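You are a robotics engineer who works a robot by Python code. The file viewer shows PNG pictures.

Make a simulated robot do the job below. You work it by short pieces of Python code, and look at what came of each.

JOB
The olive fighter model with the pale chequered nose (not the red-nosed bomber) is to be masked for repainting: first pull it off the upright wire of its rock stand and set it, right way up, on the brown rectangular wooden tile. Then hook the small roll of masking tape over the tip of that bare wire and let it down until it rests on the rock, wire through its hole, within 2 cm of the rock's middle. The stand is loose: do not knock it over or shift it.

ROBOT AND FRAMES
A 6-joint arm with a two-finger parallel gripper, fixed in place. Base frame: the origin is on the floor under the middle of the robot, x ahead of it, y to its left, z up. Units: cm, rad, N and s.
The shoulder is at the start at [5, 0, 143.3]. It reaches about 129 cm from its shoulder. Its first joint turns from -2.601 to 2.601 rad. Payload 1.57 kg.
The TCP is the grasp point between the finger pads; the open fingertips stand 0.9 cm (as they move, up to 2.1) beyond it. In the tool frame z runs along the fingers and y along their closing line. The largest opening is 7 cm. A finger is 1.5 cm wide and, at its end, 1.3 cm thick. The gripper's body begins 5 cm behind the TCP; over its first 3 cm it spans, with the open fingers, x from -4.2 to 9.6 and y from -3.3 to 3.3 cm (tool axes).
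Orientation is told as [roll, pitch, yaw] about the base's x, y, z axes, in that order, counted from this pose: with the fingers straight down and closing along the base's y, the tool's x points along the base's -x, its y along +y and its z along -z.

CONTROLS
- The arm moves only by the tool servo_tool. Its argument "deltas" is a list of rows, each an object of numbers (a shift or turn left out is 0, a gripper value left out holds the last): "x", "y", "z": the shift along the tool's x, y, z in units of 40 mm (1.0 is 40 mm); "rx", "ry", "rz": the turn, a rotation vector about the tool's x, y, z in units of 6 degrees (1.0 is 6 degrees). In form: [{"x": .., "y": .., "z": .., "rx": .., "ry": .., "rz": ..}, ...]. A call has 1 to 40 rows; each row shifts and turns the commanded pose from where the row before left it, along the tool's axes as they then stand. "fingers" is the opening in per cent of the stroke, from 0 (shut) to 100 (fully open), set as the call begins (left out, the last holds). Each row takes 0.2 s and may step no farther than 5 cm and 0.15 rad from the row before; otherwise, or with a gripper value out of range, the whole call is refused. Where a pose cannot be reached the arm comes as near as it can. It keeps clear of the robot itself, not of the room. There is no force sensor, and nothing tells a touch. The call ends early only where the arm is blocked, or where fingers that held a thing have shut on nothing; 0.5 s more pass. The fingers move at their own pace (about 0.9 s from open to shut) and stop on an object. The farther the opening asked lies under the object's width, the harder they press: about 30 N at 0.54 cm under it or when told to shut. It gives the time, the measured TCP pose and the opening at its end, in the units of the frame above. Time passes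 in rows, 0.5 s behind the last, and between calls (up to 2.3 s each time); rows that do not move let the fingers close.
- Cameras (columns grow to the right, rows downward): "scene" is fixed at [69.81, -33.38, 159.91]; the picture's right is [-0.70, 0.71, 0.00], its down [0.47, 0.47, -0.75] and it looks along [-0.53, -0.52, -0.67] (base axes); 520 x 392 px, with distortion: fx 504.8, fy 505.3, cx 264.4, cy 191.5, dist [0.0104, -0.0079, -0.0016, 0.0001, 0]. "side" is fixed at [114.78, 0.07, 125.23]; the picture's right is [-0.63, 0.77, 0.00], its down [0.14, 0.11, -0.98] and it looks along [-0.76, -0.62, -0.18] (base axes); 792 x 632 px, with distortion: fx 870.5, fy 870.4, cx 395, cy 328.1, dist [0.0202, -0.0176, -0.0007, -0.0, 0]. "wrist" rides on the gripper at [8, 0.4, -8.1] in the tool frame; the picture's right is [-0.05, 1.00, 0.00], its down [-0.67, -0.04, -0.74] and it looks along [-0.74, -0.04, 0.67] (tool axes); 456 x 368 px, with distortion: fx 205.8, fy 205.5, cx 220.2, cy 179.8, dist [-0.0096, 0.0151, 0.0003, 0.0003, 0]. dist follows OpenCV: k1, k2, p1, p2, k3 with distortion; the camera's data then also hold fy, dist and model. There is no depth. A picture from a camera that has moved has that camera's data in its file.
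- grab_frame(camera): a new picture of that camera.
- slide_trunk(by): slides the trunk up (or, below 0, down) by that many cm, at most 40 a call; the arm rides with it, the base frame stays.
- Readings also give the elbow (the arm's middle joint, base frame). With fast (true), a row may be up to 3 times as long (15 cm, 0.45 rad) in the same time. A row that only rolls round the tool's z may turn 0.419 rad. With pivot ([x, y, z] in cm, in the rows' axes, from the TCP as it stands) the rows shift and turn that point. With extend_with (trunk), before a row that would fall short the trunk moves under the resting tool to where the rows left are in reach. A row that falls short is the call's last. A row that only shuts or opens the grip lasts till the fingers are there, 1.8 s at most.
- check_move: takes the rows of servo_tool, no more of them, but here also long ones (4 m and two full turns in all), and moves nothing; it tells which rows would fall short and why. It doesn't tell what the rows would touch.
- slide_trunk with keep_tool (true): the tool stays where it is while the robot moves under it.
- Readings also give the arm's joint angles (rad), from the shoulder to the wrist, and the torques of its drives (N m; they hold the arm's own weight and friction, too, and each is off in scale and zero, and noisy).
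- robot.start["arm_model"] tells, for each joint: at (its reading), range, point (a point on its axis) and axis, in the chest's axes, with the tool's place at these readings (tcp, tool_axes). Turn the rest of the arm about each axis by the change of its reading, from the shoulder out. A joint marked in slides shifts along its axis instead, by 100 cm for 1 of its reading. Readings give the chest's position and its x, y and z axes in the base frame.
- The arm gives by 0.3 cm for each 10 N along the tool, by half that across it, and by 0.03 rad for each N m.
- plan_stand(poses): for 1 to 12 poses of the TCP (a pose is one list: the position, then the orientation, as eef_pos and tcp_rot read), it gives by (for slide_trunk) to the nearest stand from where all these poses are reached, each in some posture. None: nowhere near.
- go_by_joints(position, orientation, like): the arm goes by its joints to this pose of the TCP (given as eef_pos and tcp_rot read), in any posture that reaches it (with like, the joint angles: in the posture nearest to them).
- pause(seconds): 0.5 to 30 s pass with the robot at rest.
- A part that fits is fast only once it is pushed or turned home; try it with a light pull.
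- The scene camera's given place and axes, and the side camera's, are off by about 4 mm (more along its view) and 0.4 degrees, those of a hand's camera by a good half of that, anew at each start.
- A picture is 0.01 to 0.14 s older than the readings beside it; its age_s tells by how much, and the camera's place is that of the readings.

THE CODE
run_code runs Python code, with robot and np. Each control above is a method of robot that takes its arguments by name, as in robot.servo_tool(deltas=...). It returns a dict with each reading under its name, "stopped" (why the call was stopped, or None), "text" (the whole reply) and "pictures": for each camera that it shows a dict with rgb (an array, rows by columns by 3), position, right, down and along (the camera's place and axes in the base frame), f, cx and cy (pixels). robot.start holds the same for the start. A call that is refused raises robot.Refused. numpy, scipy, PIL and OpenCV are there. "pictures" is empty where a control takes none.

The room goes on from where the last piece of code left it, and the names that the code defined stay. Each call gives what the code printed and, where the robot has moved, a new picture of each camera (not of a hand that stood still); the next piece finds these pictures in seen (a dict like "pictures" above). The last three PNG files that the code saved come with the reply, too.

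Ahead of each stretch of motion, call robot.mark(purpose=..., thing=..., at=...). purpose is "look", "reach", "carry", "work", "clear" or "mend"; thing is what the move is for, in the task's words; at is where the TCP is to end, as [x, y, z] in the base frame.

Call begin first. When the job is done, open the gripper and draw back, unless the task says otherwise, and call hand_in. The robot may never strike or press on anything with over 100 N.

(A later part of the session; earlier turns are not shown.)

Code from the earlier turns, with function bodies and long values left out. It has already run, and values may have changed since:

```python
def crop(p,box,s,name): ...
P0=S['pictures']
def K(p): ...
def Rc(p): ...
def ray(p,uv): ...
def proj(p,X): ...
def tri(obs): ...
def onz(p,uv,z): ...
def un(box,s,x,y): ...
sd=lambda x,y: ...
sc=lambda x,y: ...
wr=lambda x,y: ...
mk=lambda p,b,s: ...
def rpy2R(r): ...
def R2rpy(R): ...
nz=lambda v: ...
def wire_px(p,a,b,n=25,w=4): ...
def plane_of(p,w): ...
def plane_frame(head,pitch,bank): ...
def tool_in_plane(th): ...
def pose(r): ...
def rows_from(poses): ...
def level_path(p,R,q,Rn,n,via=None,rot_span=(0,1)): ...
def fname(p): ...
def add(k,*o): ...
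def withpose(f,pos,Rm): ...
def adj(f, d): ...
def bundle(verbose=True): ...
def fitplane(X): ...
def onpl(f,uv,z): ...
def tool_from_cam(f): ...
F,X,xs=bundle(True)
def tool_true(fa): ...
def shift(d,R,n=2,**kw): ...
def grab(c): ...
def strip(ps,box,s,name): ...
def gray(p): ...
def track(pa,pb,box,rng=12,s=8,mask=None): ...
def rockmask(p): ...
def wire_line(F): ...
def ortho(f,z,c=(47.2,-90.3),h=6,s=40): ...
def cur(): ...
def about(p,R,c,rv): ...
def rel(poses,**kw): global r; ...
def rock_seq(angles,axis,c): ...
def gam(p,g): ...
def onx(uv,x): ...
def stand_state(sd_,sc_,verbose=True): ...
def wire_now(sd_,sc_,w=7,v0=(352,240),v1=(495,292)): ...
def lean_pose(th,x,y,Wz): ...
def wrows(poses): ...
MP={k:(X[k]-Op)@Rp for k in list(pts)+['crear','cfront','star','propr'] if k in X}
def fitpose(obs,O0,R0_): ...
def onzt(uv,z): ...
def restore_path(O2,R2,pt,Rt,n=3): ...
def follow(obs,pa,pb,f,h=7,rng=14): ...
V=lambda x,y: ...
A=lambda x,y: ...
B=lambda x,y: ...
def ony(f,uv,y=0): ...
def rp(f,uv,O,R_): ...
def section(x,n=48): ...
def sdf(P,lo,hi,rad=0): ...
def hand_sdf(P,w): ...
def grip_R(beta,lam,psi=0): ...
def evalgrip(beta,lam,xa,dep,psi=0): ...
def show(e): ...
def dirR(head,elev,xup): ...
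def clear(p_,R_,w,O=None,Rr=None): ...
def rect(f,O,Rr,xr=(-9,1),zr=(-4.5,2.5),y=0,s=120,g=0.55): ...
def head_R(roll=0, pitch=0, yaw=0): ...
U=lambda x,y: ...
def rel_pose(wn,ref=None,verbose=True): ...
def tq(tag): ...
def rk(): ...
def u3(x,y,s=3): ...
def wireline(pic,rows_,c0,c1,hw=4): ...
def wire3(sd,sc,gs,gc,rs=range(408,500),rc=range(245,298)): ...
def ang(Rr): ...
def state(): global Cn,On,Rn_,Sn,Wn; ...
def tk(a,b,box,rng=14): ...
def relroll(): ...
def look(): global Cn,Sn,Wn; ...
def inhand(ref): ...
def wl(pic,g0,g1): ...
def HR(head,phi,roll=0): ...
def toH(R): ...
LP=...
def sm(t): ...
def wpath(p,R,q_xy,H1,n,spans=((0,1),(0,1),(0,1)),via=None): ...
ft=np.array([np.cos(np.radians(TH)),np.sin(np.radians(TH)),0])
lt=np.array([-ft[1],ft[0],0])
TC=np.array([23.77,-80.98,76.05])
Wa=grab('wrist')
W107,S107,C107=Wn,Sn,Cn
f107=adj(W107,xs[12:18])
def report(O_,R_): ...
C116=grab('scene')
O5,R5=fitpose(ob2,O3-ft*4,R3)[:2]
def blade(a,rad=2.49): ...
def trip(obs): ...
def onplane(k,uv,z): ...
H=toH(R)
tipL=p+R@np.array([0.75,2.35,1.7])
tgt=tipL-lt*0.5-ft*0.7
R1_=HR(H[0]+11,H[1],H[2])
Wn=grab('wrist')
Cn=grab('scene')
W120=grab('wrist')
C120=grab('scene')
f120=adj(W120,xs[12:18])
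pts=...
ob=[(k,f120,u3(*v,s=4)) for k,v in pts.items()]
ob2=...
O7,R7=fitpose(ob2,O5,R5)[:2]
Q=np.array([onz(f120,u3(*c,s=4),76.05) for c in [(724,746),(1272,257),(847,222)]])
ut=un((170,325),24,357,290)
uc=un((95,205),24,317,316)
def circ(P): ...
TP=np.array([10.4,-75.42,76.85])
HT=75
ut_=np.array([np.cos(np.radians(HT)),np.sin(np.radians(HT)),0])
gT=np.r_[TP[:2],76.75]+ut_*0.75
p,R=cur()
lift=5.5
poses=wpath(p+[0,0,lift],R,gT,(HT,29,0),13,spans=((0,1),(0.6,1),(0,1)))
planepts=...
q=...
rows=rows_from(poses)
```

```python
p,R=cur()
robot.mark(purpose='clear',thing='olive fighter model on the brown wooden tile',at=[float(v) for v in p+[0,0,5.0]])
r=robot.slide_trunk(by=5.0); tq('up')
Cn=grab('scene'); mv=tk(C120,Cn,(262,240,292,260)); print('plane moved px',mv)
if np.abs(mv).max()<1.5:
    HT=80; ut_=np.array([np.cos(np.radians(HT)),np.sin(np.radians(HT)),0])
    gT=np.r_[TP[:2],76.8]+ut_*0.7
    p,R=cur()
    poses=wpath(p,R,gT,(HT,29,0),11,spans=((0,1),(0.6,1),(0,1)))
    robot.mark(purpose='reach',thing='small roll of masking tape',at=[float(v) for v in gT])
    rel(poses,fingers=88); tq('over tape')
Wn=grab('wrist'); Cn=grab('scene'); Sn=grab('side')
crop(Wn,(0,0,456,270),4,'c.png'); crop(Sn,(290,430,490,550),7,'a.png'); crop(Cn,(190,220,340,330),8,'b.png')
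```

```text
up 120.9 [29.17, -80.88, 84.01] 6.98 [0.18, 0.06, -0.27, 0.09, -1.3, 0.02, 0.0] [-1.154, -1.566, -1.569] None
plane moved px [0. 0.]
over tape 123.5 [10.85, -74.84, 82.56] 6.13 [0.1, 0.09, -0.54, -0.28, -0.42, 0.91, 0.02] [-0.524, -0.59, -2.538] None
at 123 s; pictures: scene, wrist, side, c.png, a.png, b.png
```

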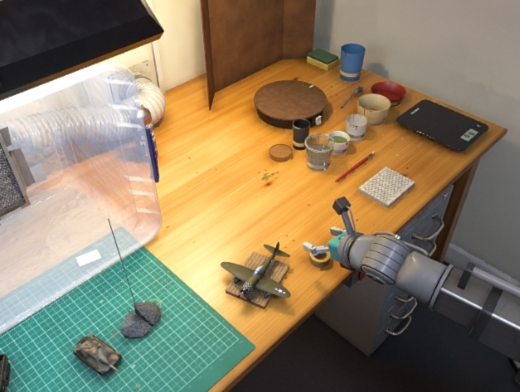

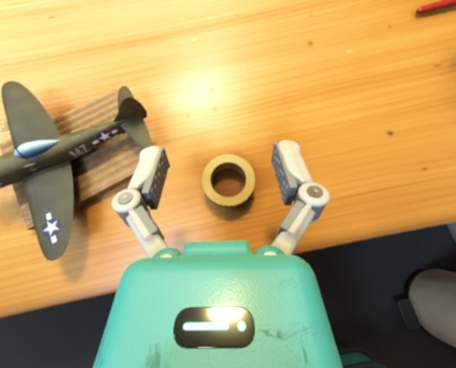

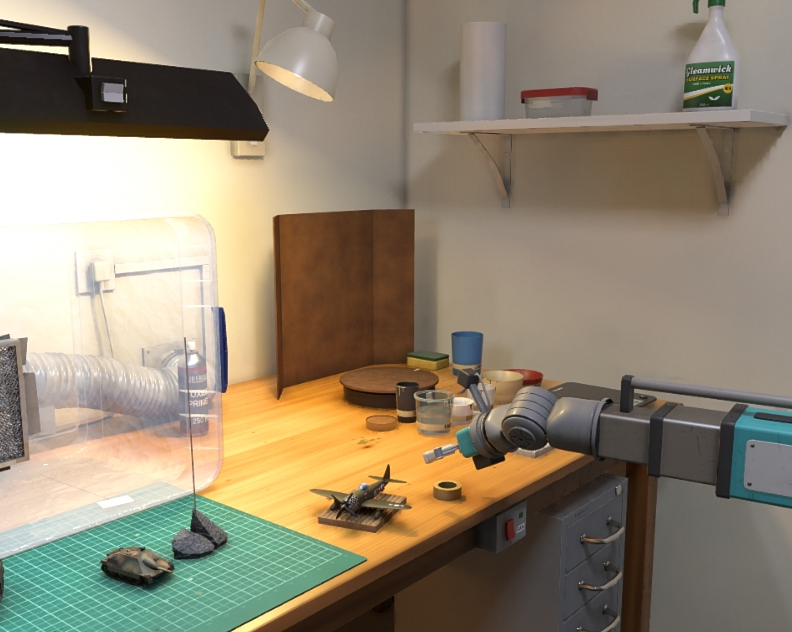

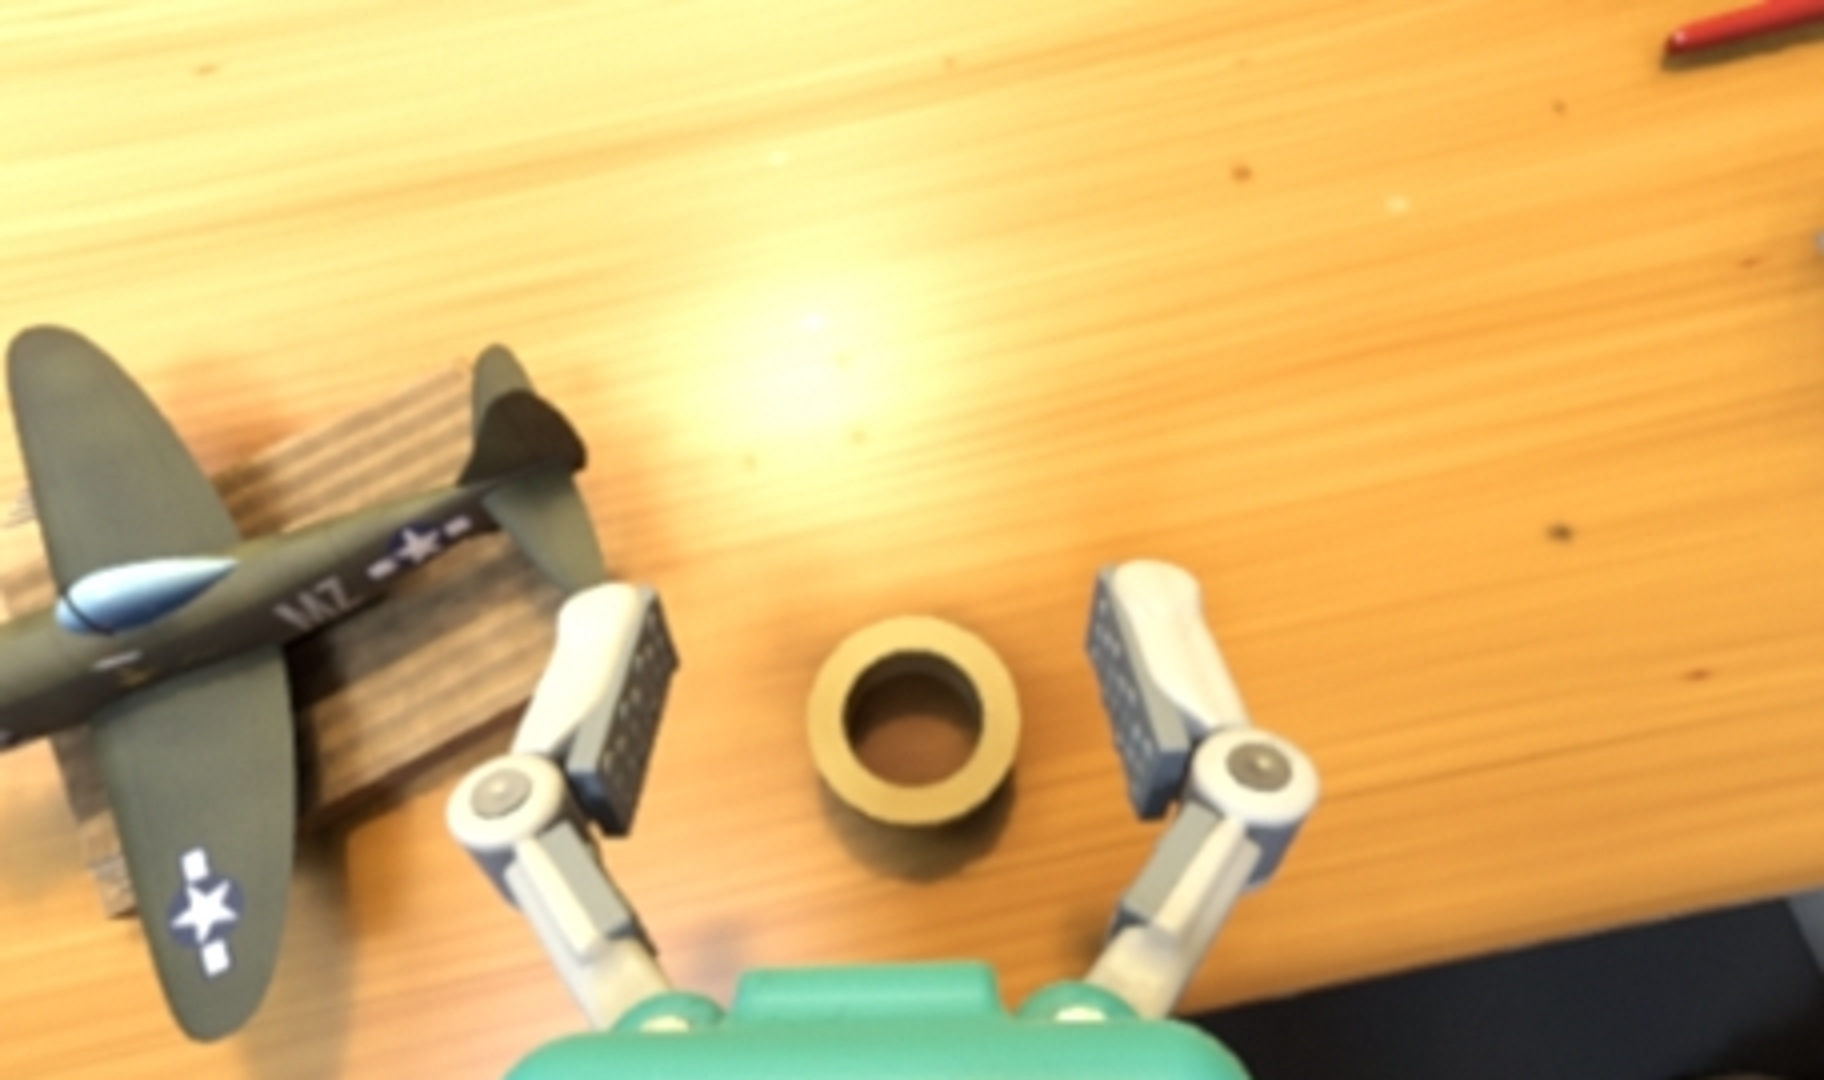

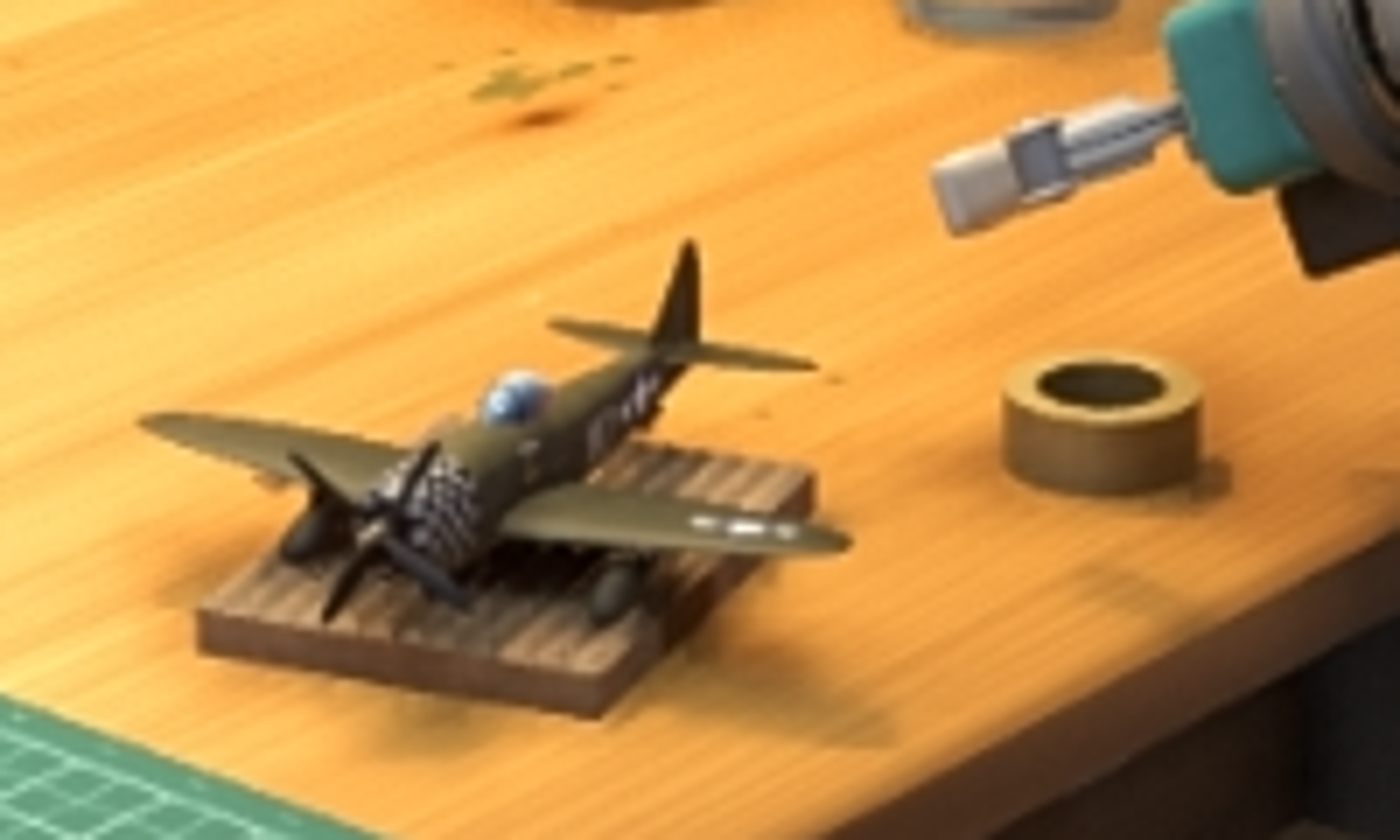

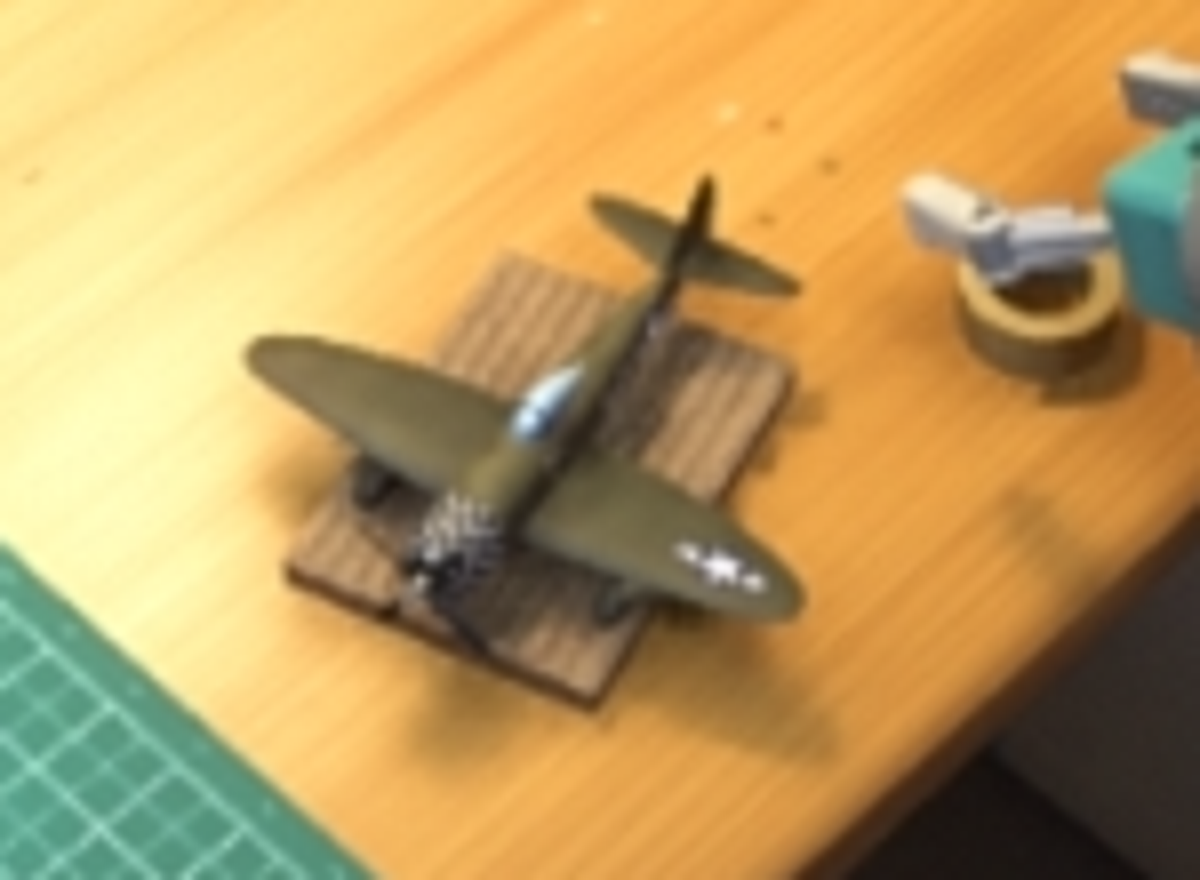

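```python
W123=grab('wrist'); f123=adj(W123,xs[12:18]); pt,Rt=tool_true(f123); print(pt,toH(Rt)); print(cur()[0]); print(r['text'])
for z in (76.9,):
    a_=circ(np.array([onz(f123,u3(*u,s=4),z) for u in [(841,718),(983,716),(913,649),(913,787)]])); b_=circ(np.array([onz(f123,u3(*u,s=4),z) for u in [(806,722),(1021,718),(915,615),(914,826)]])); print(a_,b_)
d=np.r_[a_[0],0]-pt*[1,1,0]; print('tape ahead',-d@ut_,'left',d@Rt[:,1])
for nm,v in (('tipR bottom',(-0.75,-3.7,1.3)),('block',(-4.2,-1.5,-6.1)),('block',(-4.2,1.5,-6.1))):
    print(nm,(proj(F['side'],pt+Rt@np.array(v))-[290,430]+0.5)*7)
```

```text
[ 10.67384299 -74.94228226  82.51245868] (np.float64(79.75424573173278), np.float64(28.86992143271808), np.float64(0.2752974306991542))
[ 10.76192149 -74.89114113  82.53622934]
t: 123.5
eef_pos: [10.85, -74.84, 82.56]
tcp_rot: [0.008, 1.07, 1.402]
width: 6.13
joint angles: [1.424, 0.0, 0.063, 0.051, -0.524, -0.59, -2.538]
joint torques: [0.1, 0.09, -0.54, -0.28, -0.42, 0.91, 0.02]
elbow: [12.33, -49.02, 91.19]
joints allow a turn about the tool's z of: [5.411, -0.349]
trunk travel left (down, up): [-41.1, 55.9]
chest position: [0.02, -0.0, 91.51]
chest axes: [[1.0, 0.0, 0.0], [0.0, 1.0, 0.0], [0.0, 0.0, 1.0]]
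(array([ 10.16, -75.36]), np.float64(2.9)) (array([ 10.14, -75.34]), np.float64(4.41))
tape ahead 0.5005995708549218 left 0.43251012558722357
tipR bottom [[967.54114461 233.34201184]]
block [[1308.74572574  284.11778856]]
block [[1408.07196495  252.33632435]]
at 123 s; pictures: none, as the robot has not moved
```

```python
r=robot.slide_trunk(by=float(76.85-82.53)); tq('down'); print(r['joint torques'])
r=robot.servo_tool(deltas=[{'y':0.1},{'y':0}],fingers=57); tq('grip')
Wn=grab('wrist'); Cn=grab('scene'); Sn=grab('side')
crop(Wn,(100,80,340,260),6,'c.png'); crop(Sn,(390,440,520,530),10,'a.png')
```

```text
down 124.7 [10.71, -74.69, 76.91] 6.13 [-0.16, 0.08, 0.31, -0.12, -0.28, 0.92, -0.04] [-0.525, -0.59, -2.536] None
[-0.16, 0.08, 0.31, -0.12, -0.28, 0.92, -0.04]
grip 125.3 [10.29, -74.84, 76.94] 4.43 [0.01, 0.07, 0.18, 0.23, -0.44, 0.96, 0.05] [-0.51, -0.588, -2.55] None
at 125 s; pictures: scene, wrist, side, c.png, a.png
```

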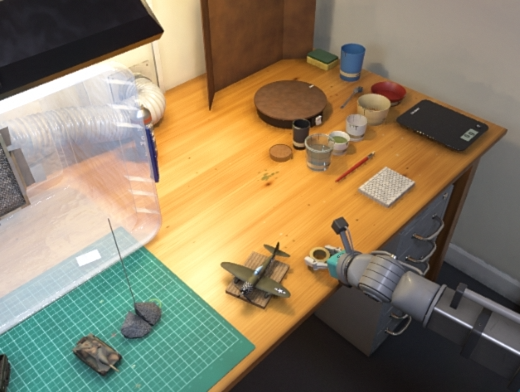

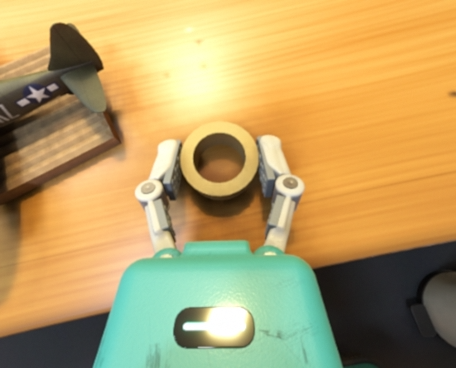

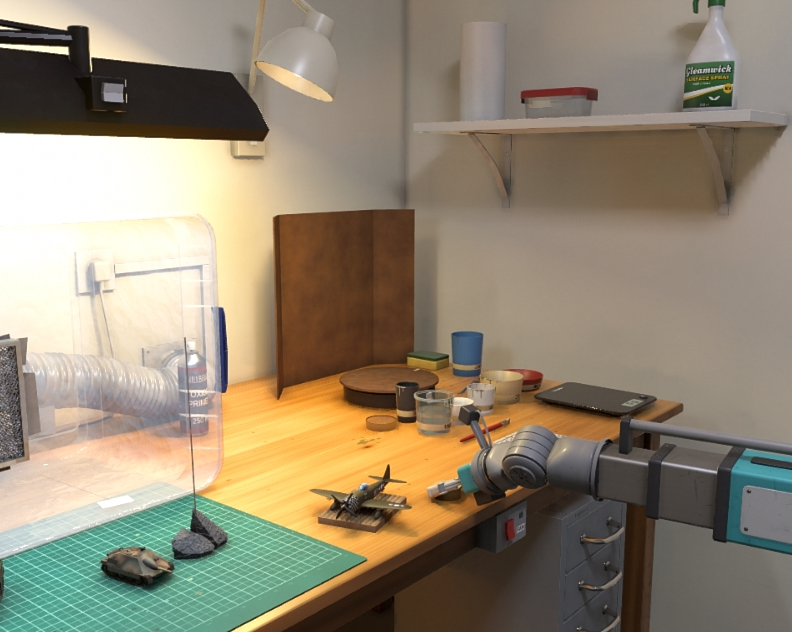

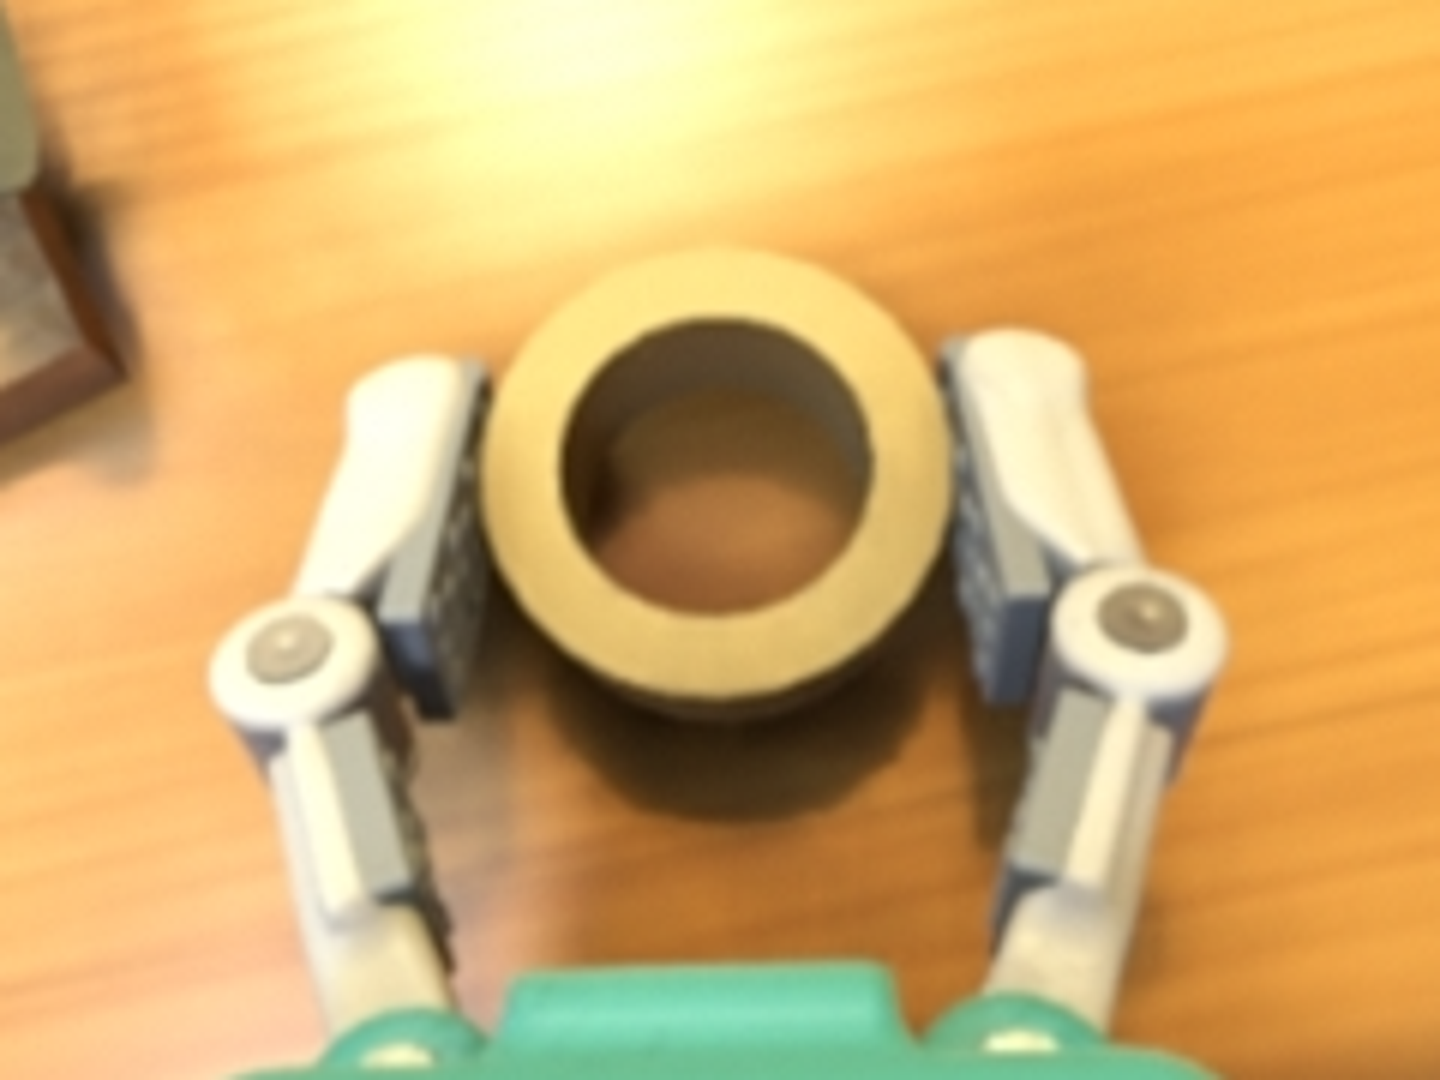

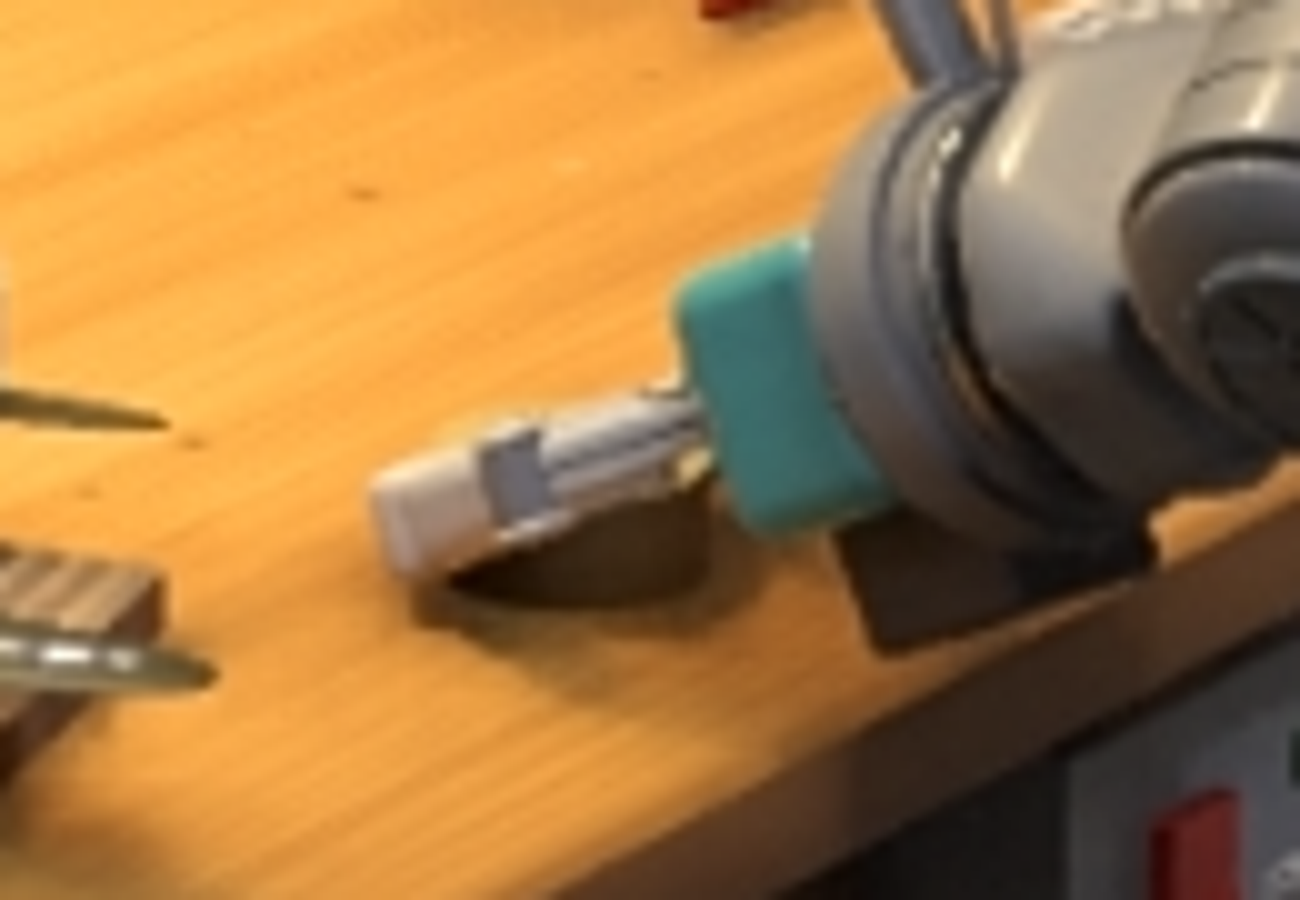

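```python
W125=grab('wrist'); f125=adj(W125,xs[12:18]); pt,Rt=tool_true(f125)
for z in (76.9,77.0,76.8):
    a_=circ(np.array([onz(f125,un((100,80),6,*u),z) for u in [(558,468),(875,462),(717,316),(717,616)]])); b_=circ(np.array([onz(f125,un((100,80),6,*u),z) for u in [(481,472),(952,466),(717,246),(718,698)]])); print(z,a_,b_)
    if z==76.9: Th=Rt.T@(np.r_[a_[0],z]-pt); Ta=Rt.T@np.array([0,0,1.])
print('tape top centre in tool',Th,Ta)
WT=np.array([47.53,-90.19,104.02]); aim=np.array([47.25,-90.2])
HW=(92,27.5,0); Rg=HR(*HW); qxy=aim-(Rg@(Th-0.9*Ta))[:2]
robot.mark(purpose='carry',thing='small roll of masking tape over the tip of the bare wire',at=[float(qxy[0]),float(qxy[1]),107.4])
r=robot.slide_trunk(by=30.1); tq('up')
Wn=grab('wrist'); mv=tk(W125,Wn,(182,122,258,198),10); print('tape in hand px',mv)
p,R=cur()
poses=wpath(p,R,qxy,HW,15); rows=rows_from(poses); print(poses[-1][0],max(np.linalg.norm([d['x'],d['y'],d['z']])*4 for d in rows))
ck=robot.check_move(deltas=rows)['text']; print(ck[:300])
if ck.startswith('every') and r['width']>4.2 and poses[-1][0][2]>107.1:
    r=robot.servo_tool(deltas=rows); tq('over wire')
Wn=grab('wrist'); Cn=grab('scene'); Sn=grab('side')
crop(Wn,(100,80,340,260),6,'c.png'); crop(Sn,(130,260,260,370),10,'a.png'); crop(Cn,(60,160,170,250),12,'b.png')
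```

```text
76.9 (array([ 10.16, -75.45]), np.float64(2.92)) (array([ 10.17, -75.45]), np.float64(4.36))
77.0 (array([ 10.16, -75.41]), np.float64(2.89)) (array([ 10.17, -75.41]), np.float64(4.32))
76.8 (array([ 10.16, -75.48]), np.float64(2.94)) (array([ 10.17, -75.48]), np.float64(4.4))
tape top centre in tool [ 0.21781218 -0.01643454  0.42259587] [ 0.87434781  0.00016074 -0.48529978]
up 127.2 [10.36, -74.83, 86.78] 4.03 [-0.2, 0.06, 0.39, 0.2, -0.44, 1.12, 0.03] [-0.527, -0.574, -2.532] the held thing left the tool; the commanded pose is now the measured one
tape in hand px [ 10. -10.]
[ 47.21599911 -89.70139774  86.92422989] 3.968473394666391
every row is in reach
at 127 s; pictures: scene, wrist, side, c.png, a.png, b.png
```

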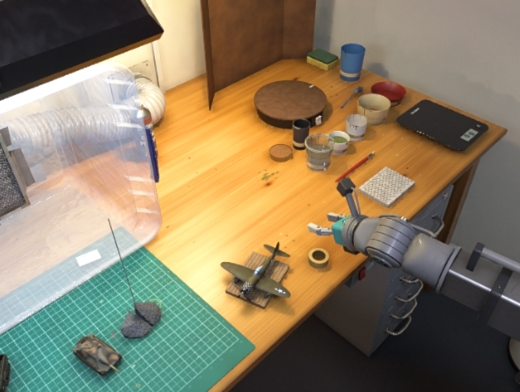

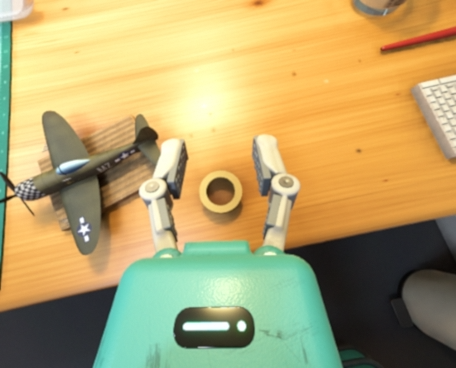

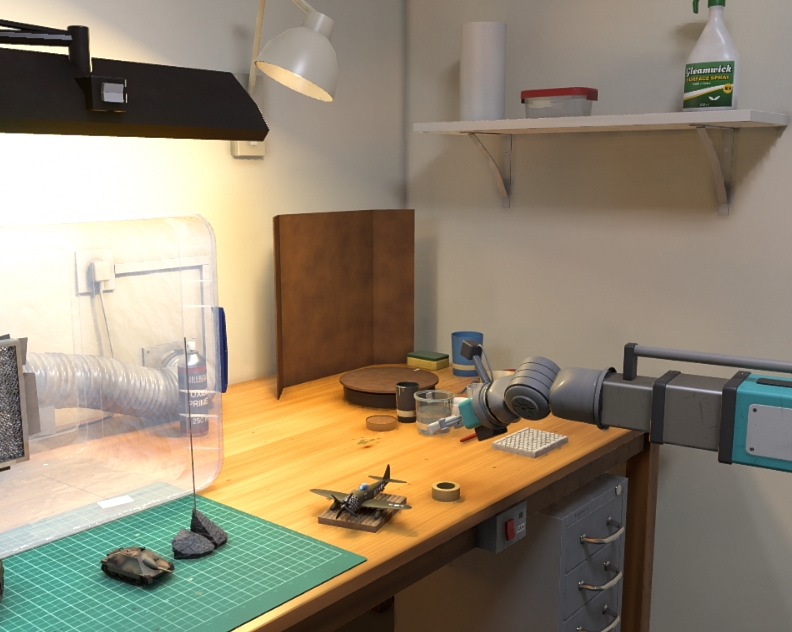

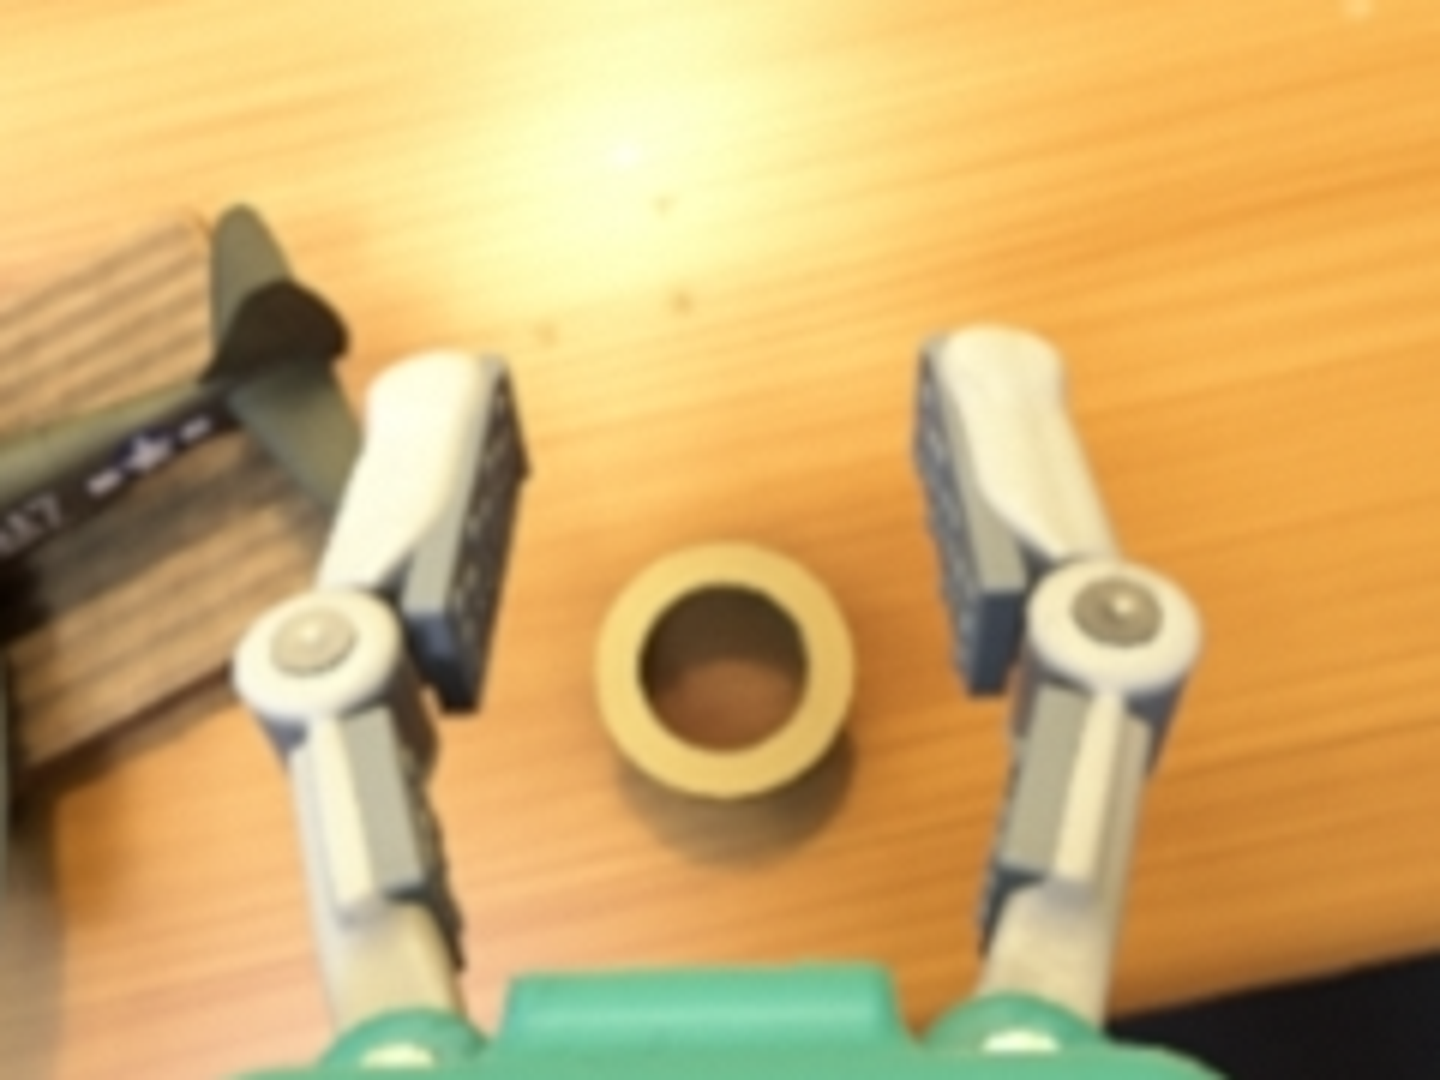

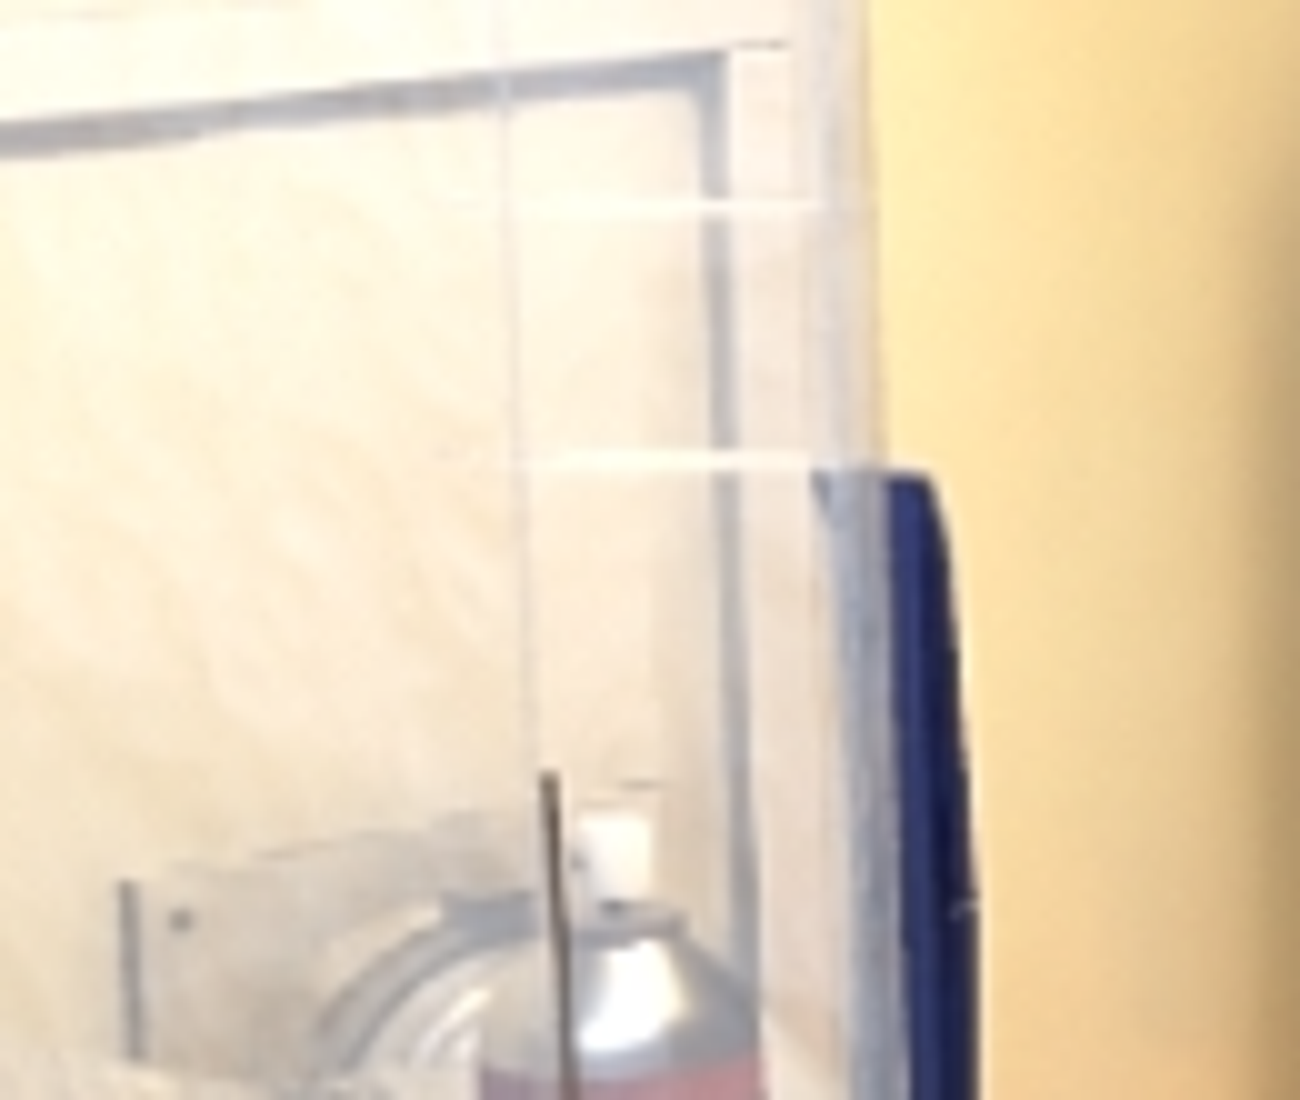

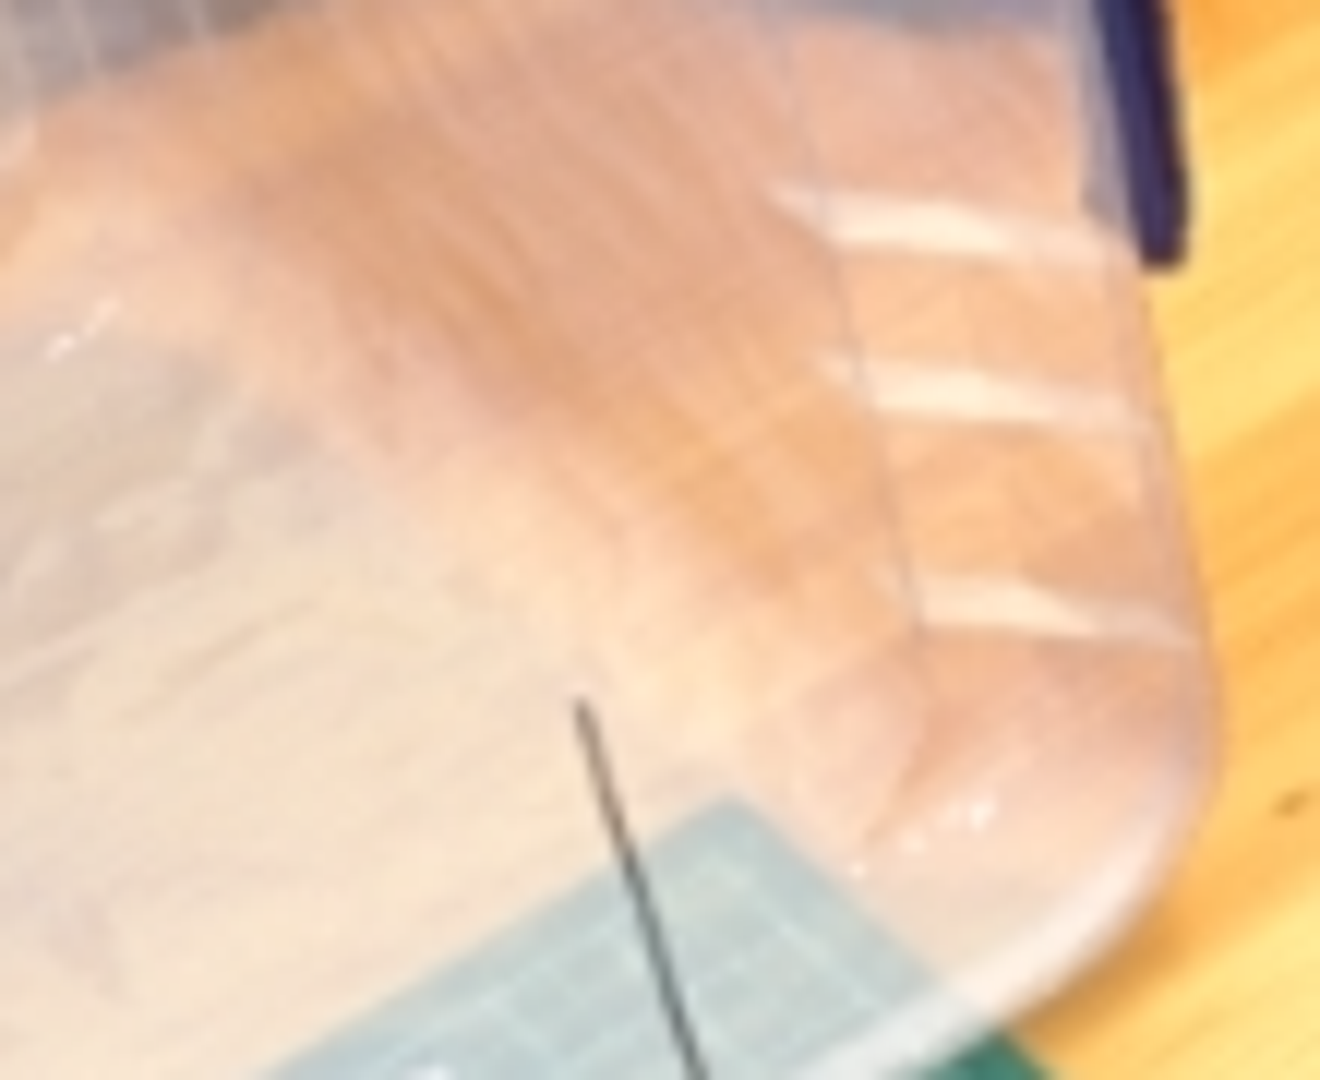

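```python
W127=grab('wrist'); f127=adj(W127,xs[12:18]); pt,Rt=tool_true(f127); print(pt,toH(Rt))
a_=circ(np.array([onz(f127,un((100,80),6,*u),76.9) for u in [(638,668),(809,666),(724,582),(724,752)]])); print(a_, tk(Wn,W127,(198,168,244,214),10))
tgt=np.r_[a_[0],pt[2]]+ut_*0.6
d=tgt-pt; print(d)
p,R=cur()
robot.mark(purpose='mend',thing='small roll of masking tape',at=[float(tgt[0]),float(tgt[1]),76.8])
rel([(p,R),(p+d*[1,1,0],R)],fingers=88); tq('open')
p,R=cur(); print(p,toH(R))
r=robot.slide_trunk(by=float(76.8-p[2])); tq('down'); print(r['joint torques'])
r=robot.servo_tool(deltas=[{'y':0}],fingers=0); tq('grip'); print(r['joint torques'])
Wn=grab('wrist'); Cn=grab('scene'); Sn=grab('side')
crop(Wn,(100,80,340,260),6,'c.png'); crop(Sn,(390,440,520,530),10,'a.png')
```

```text
[ 10.36485058 -74.85197393  86.77094814] (np.float64(79.79525521738978), np.float64(28.086438866231337), np.float64(-0.2019603385081023))
(array([ 10.71, -75.35]), np.float64(2.92)) [0. 0.]
[0.44933833 0.09285858 0.        ]
open 128.0 [10.89, -74.68, 86.81] 6.18 [0.39, 0.03, -0.08, 0.1, -0.32, 1.01, -0.03] [-0.538, -0.579, -2.52] None
[ 10.81378516 -74.75151247  86.78726403] (np.float64(79.99770112007157), np.float64(28.160227433197594), np.float64(-0.19114156203157023))
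down 129.7 [10.89, -74.6, 76.75] 6.18 [0.02, 0.07, 0.3, -0.08, -0.28, 0.92, -0.04] [-0.541, -0.579, -2.519] None
[0.02, 0.07, 0.3, -0.08, -0.28, 0.92, -0.04]
grip 130.6 [10.89, -74.59, 76.74] 4.43 [0.26, 0.08, -0.23, -0.41, -0.35, 0.84, -0.03] [-0.539, -0.579, -2.52] None
[0.26, 0.08, -0.23, -0.41, -0.35, 0.84, -0.03]
at 131 s; pictures: scene, wrist, side, c.png, a.png
```

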